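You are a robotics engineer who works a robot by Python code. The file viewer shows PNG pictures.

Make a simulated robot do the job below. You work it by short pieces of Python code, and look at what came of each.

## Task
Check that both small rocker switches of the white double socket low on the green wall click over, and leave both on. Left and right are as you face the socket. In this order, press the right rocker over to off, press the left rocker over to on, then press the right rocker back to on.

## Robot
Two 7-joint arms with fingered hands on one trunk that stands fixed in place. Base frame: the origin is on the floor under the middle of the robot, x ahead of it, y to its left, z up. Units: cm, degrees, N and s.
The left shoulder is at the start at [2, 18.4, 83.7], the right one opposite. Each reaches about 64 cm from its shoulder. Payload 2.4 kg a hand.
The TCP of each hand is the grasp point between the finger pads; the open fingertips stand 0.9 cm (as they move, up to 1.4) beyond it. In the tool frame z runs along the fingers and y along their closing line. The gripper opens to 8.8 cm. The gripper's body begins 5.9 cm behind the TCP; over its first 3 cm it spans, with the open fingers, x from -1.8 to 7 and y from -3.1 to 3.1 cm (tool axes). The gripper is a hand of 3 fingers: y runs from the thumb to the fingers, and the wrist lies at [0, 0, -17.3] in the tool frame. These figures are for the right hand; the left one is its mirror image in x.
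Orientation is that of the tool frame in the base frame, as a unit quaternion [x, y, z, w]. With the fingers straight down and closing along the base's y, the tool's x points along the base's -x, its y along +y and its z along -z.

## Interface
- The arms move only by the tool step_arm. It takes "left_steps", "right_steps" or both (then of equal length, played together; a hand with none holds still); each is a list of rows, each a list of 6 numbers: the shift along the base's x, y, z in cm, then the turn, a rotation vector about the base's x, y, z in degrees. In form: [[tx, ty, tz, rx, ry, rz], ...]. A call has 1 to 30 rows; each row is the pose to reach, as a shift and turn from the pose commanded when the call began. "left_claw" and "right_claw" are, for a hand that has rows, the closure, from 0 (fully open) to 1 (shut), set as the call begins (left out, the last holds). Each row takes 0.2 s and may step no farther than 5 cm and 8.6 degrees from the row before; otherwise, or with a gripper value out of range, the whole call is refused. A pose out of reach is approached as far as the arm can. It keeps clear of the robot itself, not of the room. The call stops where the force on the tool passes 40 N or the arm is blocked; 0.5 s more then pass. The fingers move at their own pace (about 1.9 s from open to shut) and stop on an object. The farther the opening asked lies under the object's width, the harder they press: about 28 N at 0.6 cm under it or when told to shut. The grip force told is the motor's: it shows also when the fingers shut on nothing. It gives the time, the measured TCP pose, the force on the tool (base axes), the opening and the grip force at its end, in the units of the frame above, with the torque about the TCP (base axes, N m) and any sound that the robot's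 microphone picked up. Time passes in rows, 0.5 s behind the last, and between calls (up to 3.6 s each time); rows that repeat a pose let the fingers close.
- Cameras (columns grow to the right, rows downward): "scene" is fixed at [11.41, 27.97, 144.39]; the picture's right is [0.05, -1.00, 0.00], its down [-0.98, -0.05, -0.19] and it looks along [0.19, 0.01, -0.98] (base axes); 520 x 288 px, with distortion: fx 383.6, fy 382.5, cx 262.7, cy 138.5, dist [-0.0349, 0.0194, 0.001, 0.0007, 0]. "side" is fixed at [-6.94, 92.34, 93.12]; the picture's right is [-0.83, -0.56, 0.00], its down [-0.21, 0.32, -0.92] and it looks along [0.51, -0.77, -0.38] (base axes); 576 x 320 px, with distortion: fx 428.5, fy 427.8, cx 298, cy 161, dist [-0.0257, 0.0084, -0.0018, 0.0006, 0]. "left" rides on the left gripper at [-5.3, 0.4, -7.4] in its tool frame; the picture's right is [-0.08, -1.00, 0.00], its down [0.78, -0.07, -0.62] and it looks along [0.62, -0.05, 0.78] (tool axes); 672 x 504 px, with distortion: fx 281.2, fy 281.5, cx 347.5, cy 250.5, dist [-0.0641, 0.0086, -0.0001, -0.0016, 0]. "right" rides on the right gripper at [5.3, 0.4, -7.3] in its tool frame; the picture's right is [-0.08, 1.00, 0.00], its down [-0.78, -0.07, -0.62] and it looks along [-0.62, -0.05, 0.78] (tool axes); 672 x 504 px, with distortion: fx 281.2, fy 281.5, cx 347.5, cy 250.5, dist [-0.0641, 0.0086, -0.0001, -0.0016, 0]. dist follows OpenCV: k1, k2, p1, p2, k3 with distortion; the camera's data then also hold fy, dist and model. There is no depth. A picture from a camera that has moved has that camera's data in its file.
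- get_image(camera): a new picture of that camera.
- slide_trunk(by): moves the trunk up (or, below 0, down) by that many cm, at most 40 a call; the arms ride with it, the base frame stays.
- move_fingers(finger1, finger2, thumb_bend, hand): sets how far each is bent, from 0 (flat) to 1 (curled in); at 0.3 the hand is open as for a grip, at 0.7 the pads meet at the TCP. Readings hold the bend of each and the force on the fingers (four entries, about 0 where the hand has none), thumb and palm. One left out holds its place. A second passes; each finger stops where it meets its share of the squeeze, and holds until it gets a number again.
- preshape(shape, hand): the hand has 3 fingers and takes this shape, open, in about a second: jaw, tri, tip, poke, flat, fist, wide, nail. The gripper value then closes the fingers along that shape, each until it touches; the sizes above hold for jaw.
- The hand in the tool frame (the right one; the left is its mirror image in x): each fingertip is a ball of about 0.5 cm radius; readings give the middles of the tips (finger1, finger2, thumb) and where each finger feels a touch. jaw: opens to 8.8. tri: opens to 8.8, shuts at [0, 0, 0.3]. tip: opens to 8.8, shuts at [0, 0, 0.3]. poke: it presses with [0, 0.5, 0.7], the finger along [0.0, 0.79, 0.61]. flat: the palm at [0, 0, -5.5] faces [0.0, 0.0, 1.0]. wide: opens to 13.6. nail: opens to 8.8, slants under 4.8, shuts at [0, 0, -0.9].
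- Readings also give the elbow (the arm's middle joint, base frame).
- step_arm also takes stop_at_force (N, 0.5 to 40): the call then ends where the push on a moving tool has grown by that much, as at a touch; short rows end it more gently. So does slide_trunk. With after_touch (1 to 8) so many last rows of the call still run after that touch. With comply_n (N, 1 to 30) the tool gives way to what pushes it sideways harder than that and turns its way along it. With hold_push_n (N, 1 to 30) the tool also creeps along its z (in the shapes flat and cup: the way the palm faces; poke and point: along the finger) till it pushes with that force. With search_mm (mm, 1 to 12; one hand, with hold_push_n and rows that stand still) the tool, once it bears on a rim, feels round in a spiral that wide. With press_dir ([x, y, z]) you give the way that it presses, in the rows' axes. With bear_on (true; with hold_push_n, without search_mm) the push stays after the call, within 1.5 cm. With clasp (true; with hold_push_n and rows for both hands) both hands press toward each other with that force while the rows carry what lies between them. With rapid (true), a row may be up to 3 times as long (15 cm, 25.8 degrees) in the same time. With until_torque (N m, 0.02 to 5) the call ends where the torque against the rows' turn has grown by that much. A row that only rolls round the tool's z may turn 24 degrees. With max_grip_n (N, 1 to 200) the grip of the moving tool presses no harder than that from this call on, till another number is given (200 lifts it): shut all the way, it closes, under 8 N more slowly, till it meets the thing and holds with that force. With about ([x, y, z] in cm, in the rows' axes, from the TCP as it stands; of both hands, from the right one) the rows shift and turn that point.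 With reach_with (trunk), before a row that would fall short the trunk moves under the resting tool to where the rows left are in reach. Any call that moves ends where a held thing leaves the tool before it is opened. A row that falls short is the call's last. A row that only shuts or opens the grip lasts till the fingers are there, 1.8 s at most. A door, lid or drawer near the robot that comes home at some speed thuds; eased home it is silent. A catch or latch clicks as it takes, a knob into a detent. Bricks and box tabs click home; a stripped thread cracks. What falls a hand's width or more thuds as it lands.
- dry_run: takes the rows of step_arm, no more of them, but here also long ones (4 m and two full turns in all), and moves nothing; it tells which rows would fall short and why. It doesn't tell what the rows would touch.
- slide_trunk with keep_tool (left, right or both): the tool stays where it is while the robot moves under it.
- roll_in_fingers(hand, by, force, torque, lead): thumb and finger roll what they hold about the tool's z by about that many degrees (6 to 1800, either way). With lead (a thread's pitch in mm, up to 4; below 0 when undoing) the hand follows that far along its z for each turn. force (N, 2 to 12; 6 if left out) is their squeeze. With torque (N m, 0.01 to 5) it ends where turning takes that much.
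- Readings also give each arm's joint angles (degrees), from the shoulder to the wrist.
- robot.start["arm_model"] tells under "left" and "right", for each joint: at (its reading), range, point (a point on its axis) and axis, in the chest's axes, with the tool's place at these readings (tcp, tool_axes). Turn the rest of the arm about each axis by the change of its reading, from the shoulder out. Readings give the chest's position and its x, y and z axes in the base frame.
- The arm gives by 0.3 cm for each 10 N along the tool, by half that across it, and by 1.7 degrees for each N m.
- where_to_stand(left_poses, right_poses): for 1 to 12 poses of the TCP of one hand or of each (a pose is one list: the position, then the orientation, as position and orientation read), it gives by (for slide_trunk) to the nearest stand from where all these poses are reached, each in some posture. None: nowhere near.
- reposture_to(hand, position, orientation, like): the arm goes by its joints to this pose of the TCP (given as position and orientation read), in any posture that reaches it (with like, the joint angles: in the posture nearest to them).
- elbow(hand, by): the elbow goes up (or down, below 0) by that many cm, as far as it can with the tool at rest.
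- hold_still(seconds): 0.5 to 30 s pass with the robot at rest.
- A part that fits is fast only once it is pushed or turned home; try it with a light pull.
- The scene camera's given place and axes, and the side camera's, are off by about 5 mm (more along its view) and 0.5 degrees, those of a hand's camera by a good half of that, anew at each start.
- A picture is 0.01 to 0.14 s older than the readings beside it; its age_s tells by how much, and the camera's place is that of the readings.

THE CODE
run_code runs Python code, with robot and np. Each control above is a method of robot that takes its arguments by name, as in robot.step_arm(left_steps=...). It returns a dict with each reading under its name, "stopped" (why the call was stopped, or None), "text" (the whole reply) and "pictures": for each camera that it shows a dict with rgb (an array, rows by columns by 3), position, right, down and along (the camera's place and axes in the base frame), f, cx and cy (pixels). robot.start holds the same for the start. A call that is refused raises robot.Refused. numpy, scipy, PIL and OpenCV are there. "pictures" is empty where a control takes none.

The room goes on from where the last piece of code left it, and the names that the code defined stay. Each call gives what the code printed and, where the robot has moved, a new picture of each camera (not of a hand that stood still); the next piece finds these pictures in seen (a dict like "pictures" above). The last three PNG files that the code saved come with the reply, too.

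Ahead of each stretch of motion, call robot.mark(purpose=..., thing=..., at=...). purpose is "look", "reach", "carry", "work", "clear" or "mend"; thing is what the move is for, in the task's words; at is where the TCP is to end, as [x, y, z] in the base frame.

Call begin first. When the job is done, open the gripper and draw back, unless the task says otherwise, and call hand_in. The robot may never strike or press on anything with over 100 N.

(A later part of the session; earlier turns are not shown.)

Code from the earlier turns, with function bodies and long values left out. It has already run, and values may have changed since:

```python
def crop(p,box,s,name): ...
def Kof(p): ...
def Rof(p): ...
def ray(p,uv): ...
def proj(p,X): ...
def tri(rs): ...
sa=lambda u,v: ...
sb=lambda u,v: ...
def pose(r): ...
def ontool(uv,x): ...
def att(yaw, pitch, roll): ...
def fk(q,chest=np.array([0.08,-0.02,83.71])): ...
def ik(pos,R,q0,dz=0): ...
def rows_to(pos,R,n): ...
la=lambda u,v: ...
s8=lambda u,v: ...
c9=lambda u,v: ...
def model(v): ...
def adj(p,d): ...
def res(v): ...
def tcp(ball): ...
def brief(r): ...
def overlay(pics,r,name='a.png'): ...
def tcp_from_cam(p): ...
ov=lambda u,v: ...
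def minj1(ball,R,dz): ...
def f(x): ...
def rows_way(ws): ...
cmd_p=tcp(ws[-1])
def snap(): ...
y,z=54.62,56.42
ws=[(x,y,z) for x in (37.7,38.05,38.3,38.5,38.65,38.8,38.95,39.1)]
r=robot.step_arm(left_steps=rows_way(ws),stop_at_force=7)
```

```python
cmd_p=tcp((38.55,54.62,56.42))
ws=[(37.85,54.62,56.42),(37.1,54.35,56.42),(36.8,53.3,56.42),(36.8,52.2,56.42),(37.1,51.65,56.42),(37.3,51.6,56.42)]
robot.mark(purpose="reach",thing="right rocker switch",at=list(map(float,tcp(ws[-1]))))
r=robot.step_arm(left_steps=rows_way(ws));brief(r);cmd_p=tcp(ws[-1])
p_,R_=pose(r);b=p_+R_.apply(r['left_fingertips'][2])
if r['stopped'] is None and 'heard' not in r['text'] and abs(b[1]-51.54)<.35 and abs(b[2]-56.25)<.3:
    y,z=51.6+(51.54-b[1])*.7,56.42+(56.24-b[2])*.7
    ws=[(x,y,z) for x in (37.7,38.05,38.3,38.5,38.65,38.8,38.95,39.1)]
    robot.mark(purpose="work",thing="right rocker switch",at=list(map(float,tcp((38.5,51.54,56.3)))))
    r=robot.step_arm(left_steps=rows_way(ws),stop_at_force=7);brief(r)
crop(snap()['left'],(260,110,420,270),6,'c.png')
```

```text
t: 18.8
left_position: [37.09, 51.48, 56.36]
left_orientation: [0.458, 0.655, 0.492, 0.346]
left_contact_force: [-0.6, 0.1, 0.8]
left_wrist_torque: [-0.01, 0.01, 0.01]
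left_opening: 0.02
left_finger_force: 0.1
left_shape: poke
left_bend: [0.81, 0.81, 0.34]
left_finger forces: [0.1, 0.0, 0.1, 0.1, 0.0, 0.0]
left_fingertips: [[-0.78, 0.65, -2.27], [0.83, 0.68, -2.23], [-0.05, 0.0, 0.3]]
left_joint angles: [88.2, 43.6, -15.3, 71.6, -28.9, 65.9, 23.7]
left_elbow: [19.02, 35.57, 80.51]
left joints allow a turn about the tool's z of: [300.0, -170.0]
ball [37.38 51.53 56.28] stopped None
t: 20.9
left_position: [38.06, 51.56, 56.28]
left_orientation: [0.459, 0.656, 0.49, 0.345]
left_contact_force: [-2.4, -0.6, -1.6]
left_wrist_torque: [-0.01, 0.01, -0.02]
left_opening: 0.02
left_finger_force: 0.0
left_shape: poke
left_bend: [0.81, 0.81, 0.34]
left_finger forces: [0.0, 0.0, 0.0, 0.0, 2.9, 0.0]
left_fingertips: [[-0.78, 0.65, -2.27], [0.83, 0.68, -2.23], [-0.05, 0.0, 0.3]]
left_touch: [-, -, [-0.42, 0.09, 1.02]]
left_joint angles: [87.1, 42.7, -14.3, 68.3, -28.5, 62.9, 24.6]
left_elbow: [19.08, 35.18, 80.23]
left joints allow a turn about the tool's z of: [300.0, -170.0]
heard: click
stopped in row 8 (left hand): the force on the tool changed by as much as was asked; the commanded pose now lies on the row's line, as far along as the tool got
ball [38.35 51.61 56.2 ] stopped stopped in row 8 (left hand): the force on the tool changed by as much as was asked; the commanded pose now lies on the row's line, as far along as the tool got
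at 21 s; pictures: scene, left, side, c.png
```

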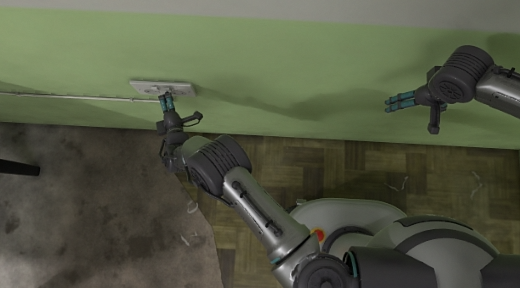

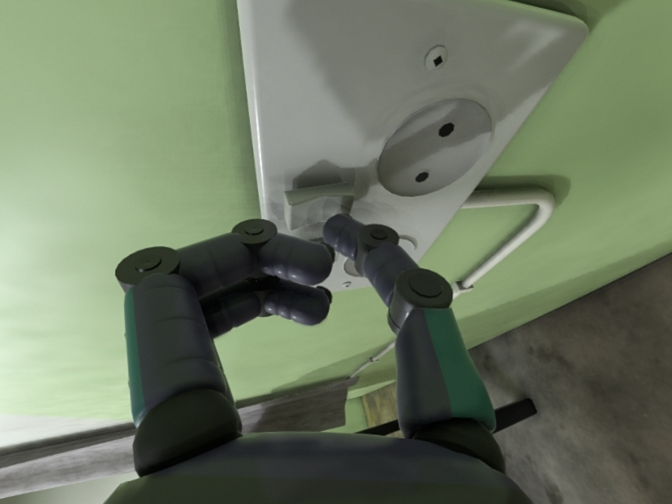

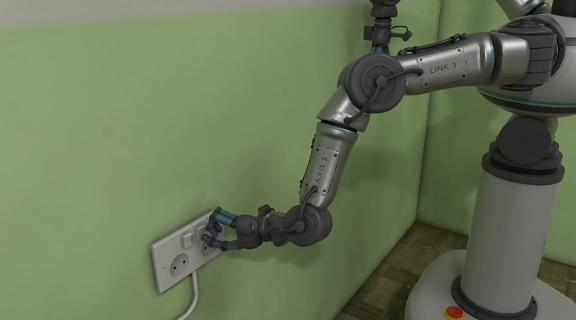

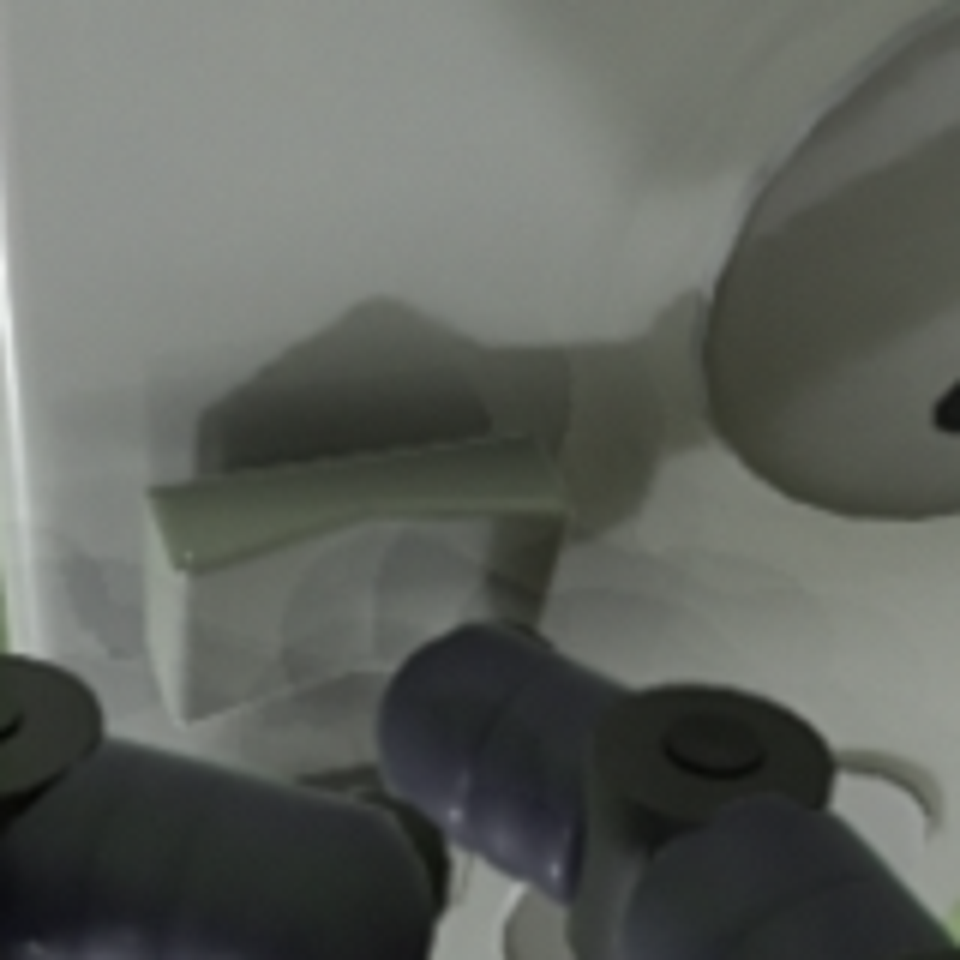

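```python
rows=[[-a,0,b,0,0,0] for a,b in [(1,0),(2.8,0),(5.2,0),(7.8,0),(10,0),(11.5,0),(12,0)]]
d=robot.dry_run(left_steps=rows);print(d['text'])
if 'every row is in reach' in d['text']:
    robot.mark(purpose="clear",thing="double socket",at=[26.1,51.5,56.4])
    r=robot.step_arm(left_steps=rows);brief(r)
    r=robot.preshape(shape='jaw',hand='left');brief(r)
    s=snap()
    crop(s['side'],(140,195,240,305),9,'a.png');crop(s['left'],(220,0,460,200),4,'b.png')
```

```text
every row is in reach
left fingertips at the last pose, as now bent (base frame): [[24.7, 50.1, 57.7], [24.2, 51.6, 57.7], [26.6, 51.6, 56.3]]
t: 22.6
left_position: [26.4, 51.49, 56.24]
left_orientation: [0.458, 0.656, 0.491, 0.345]
left_contact_force: [0.6, -1.1, 1.0]
left_wrist_torque: [0.01, 0.01, -0.01]
left_opening: 0.02
left_finger_force: 0.2
left_shape: poke
left_bend: [0.81, 0.81, 0.35]
left_finger forces: [0.1, 0.0, 0.0, 0.1, 0.0, 0.0]
left_fingertips: [[-0.78, 0.65, -2.27], [0.83, 0.68, -2.23], [-0.05, 0.0, 0.3]]
left_joint angles: [90.5, 52.6, -23.6, 89.0, -36.1, 86.0, 20.3]
left_elbow: [15.44, 38.27, 81.51]
left joints allow a turn about the tool's z of: [290.0, -180.0]
ball [26.69 51.54 56.16] stopped None
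t: 23.5
left_position: [26.42, 51.49, 56.24]
left_orientation: [0.458, 0.656, 0.491, 0.345]
left_contact_force: [0.3, -0.1, 0.8]
left_wrist_torque: [-0.01, 0.03, 0.0]
left_opening: 8.67
left_finger_force: 0.0
left_shape: jaw
left_bend: [0.32, 0.32, 0.31]
left_finger forces: [0.1, 0.0, 0.0, 0.1, 0.1, 0.1]
left_fingertips: [[-0.8, 4.82, 0.48], [0.81, 4.82, 0.38], [-0.02, -4.76, 0.41]]
left_joint angles: [90.5, 52.6, -23.6, 89.0, -36.0, 86.0, 20.3]
left_elbow: [15.44, 38.27, 81.51]
ball [25.55 51.14 51.56] stopped None
at 24 s; pictures: scene, left, side, a.png, b.png
```

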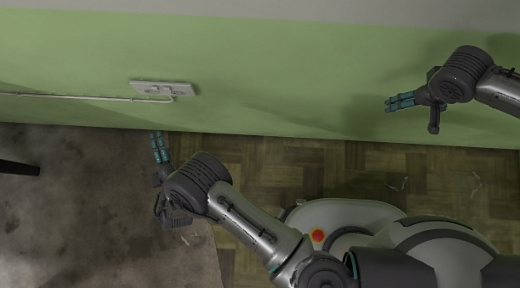

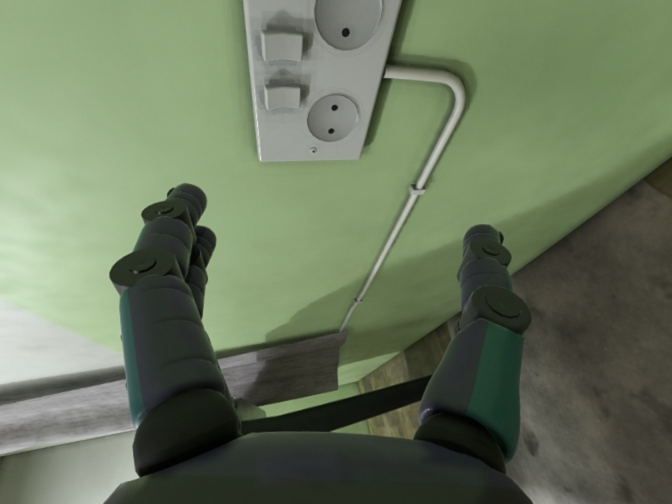

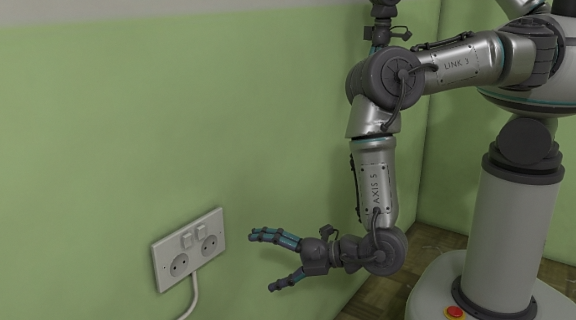

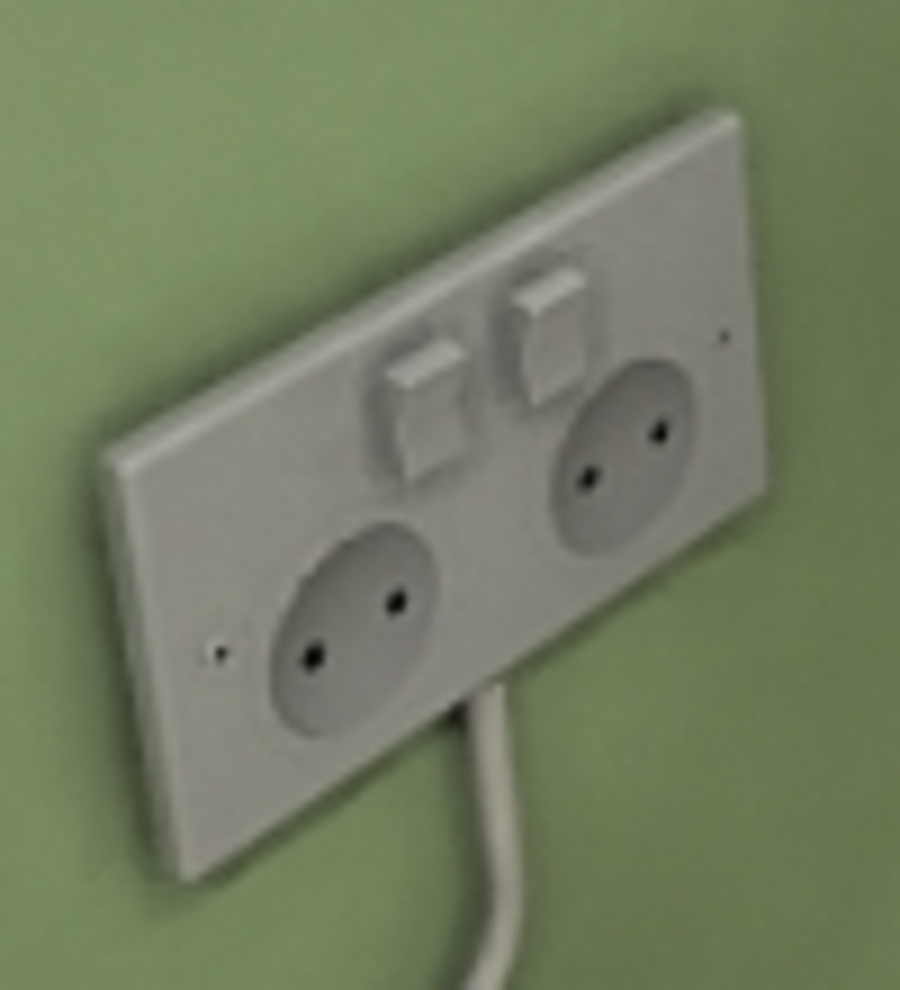

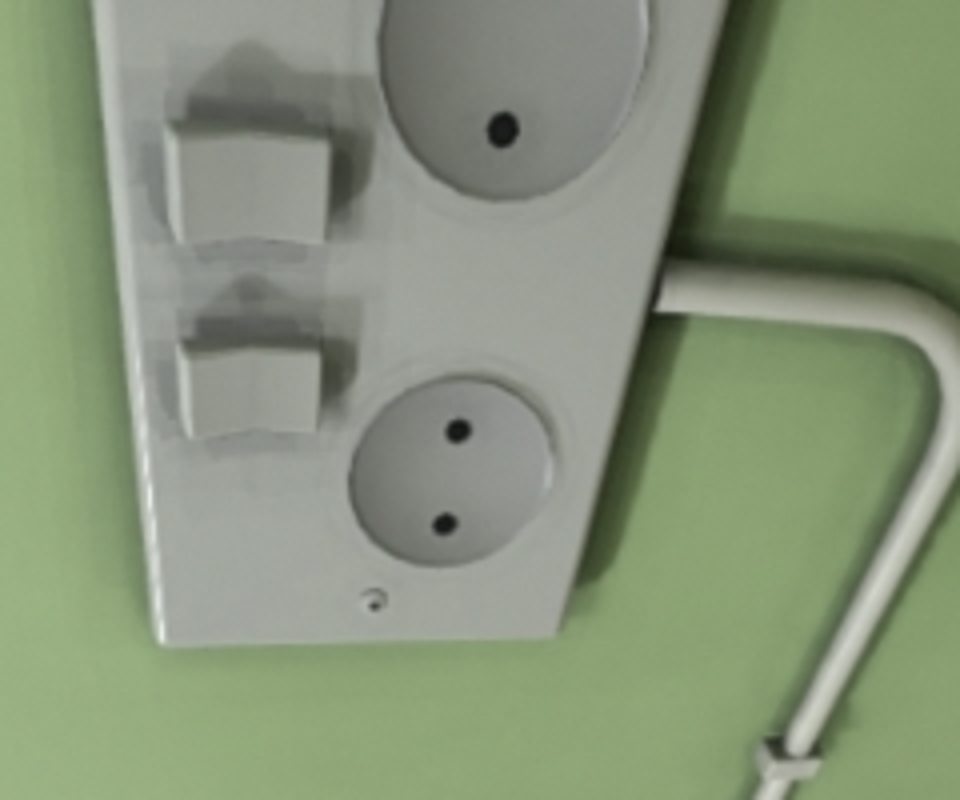

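Request:
hand_in()

```text
Handed in.
```

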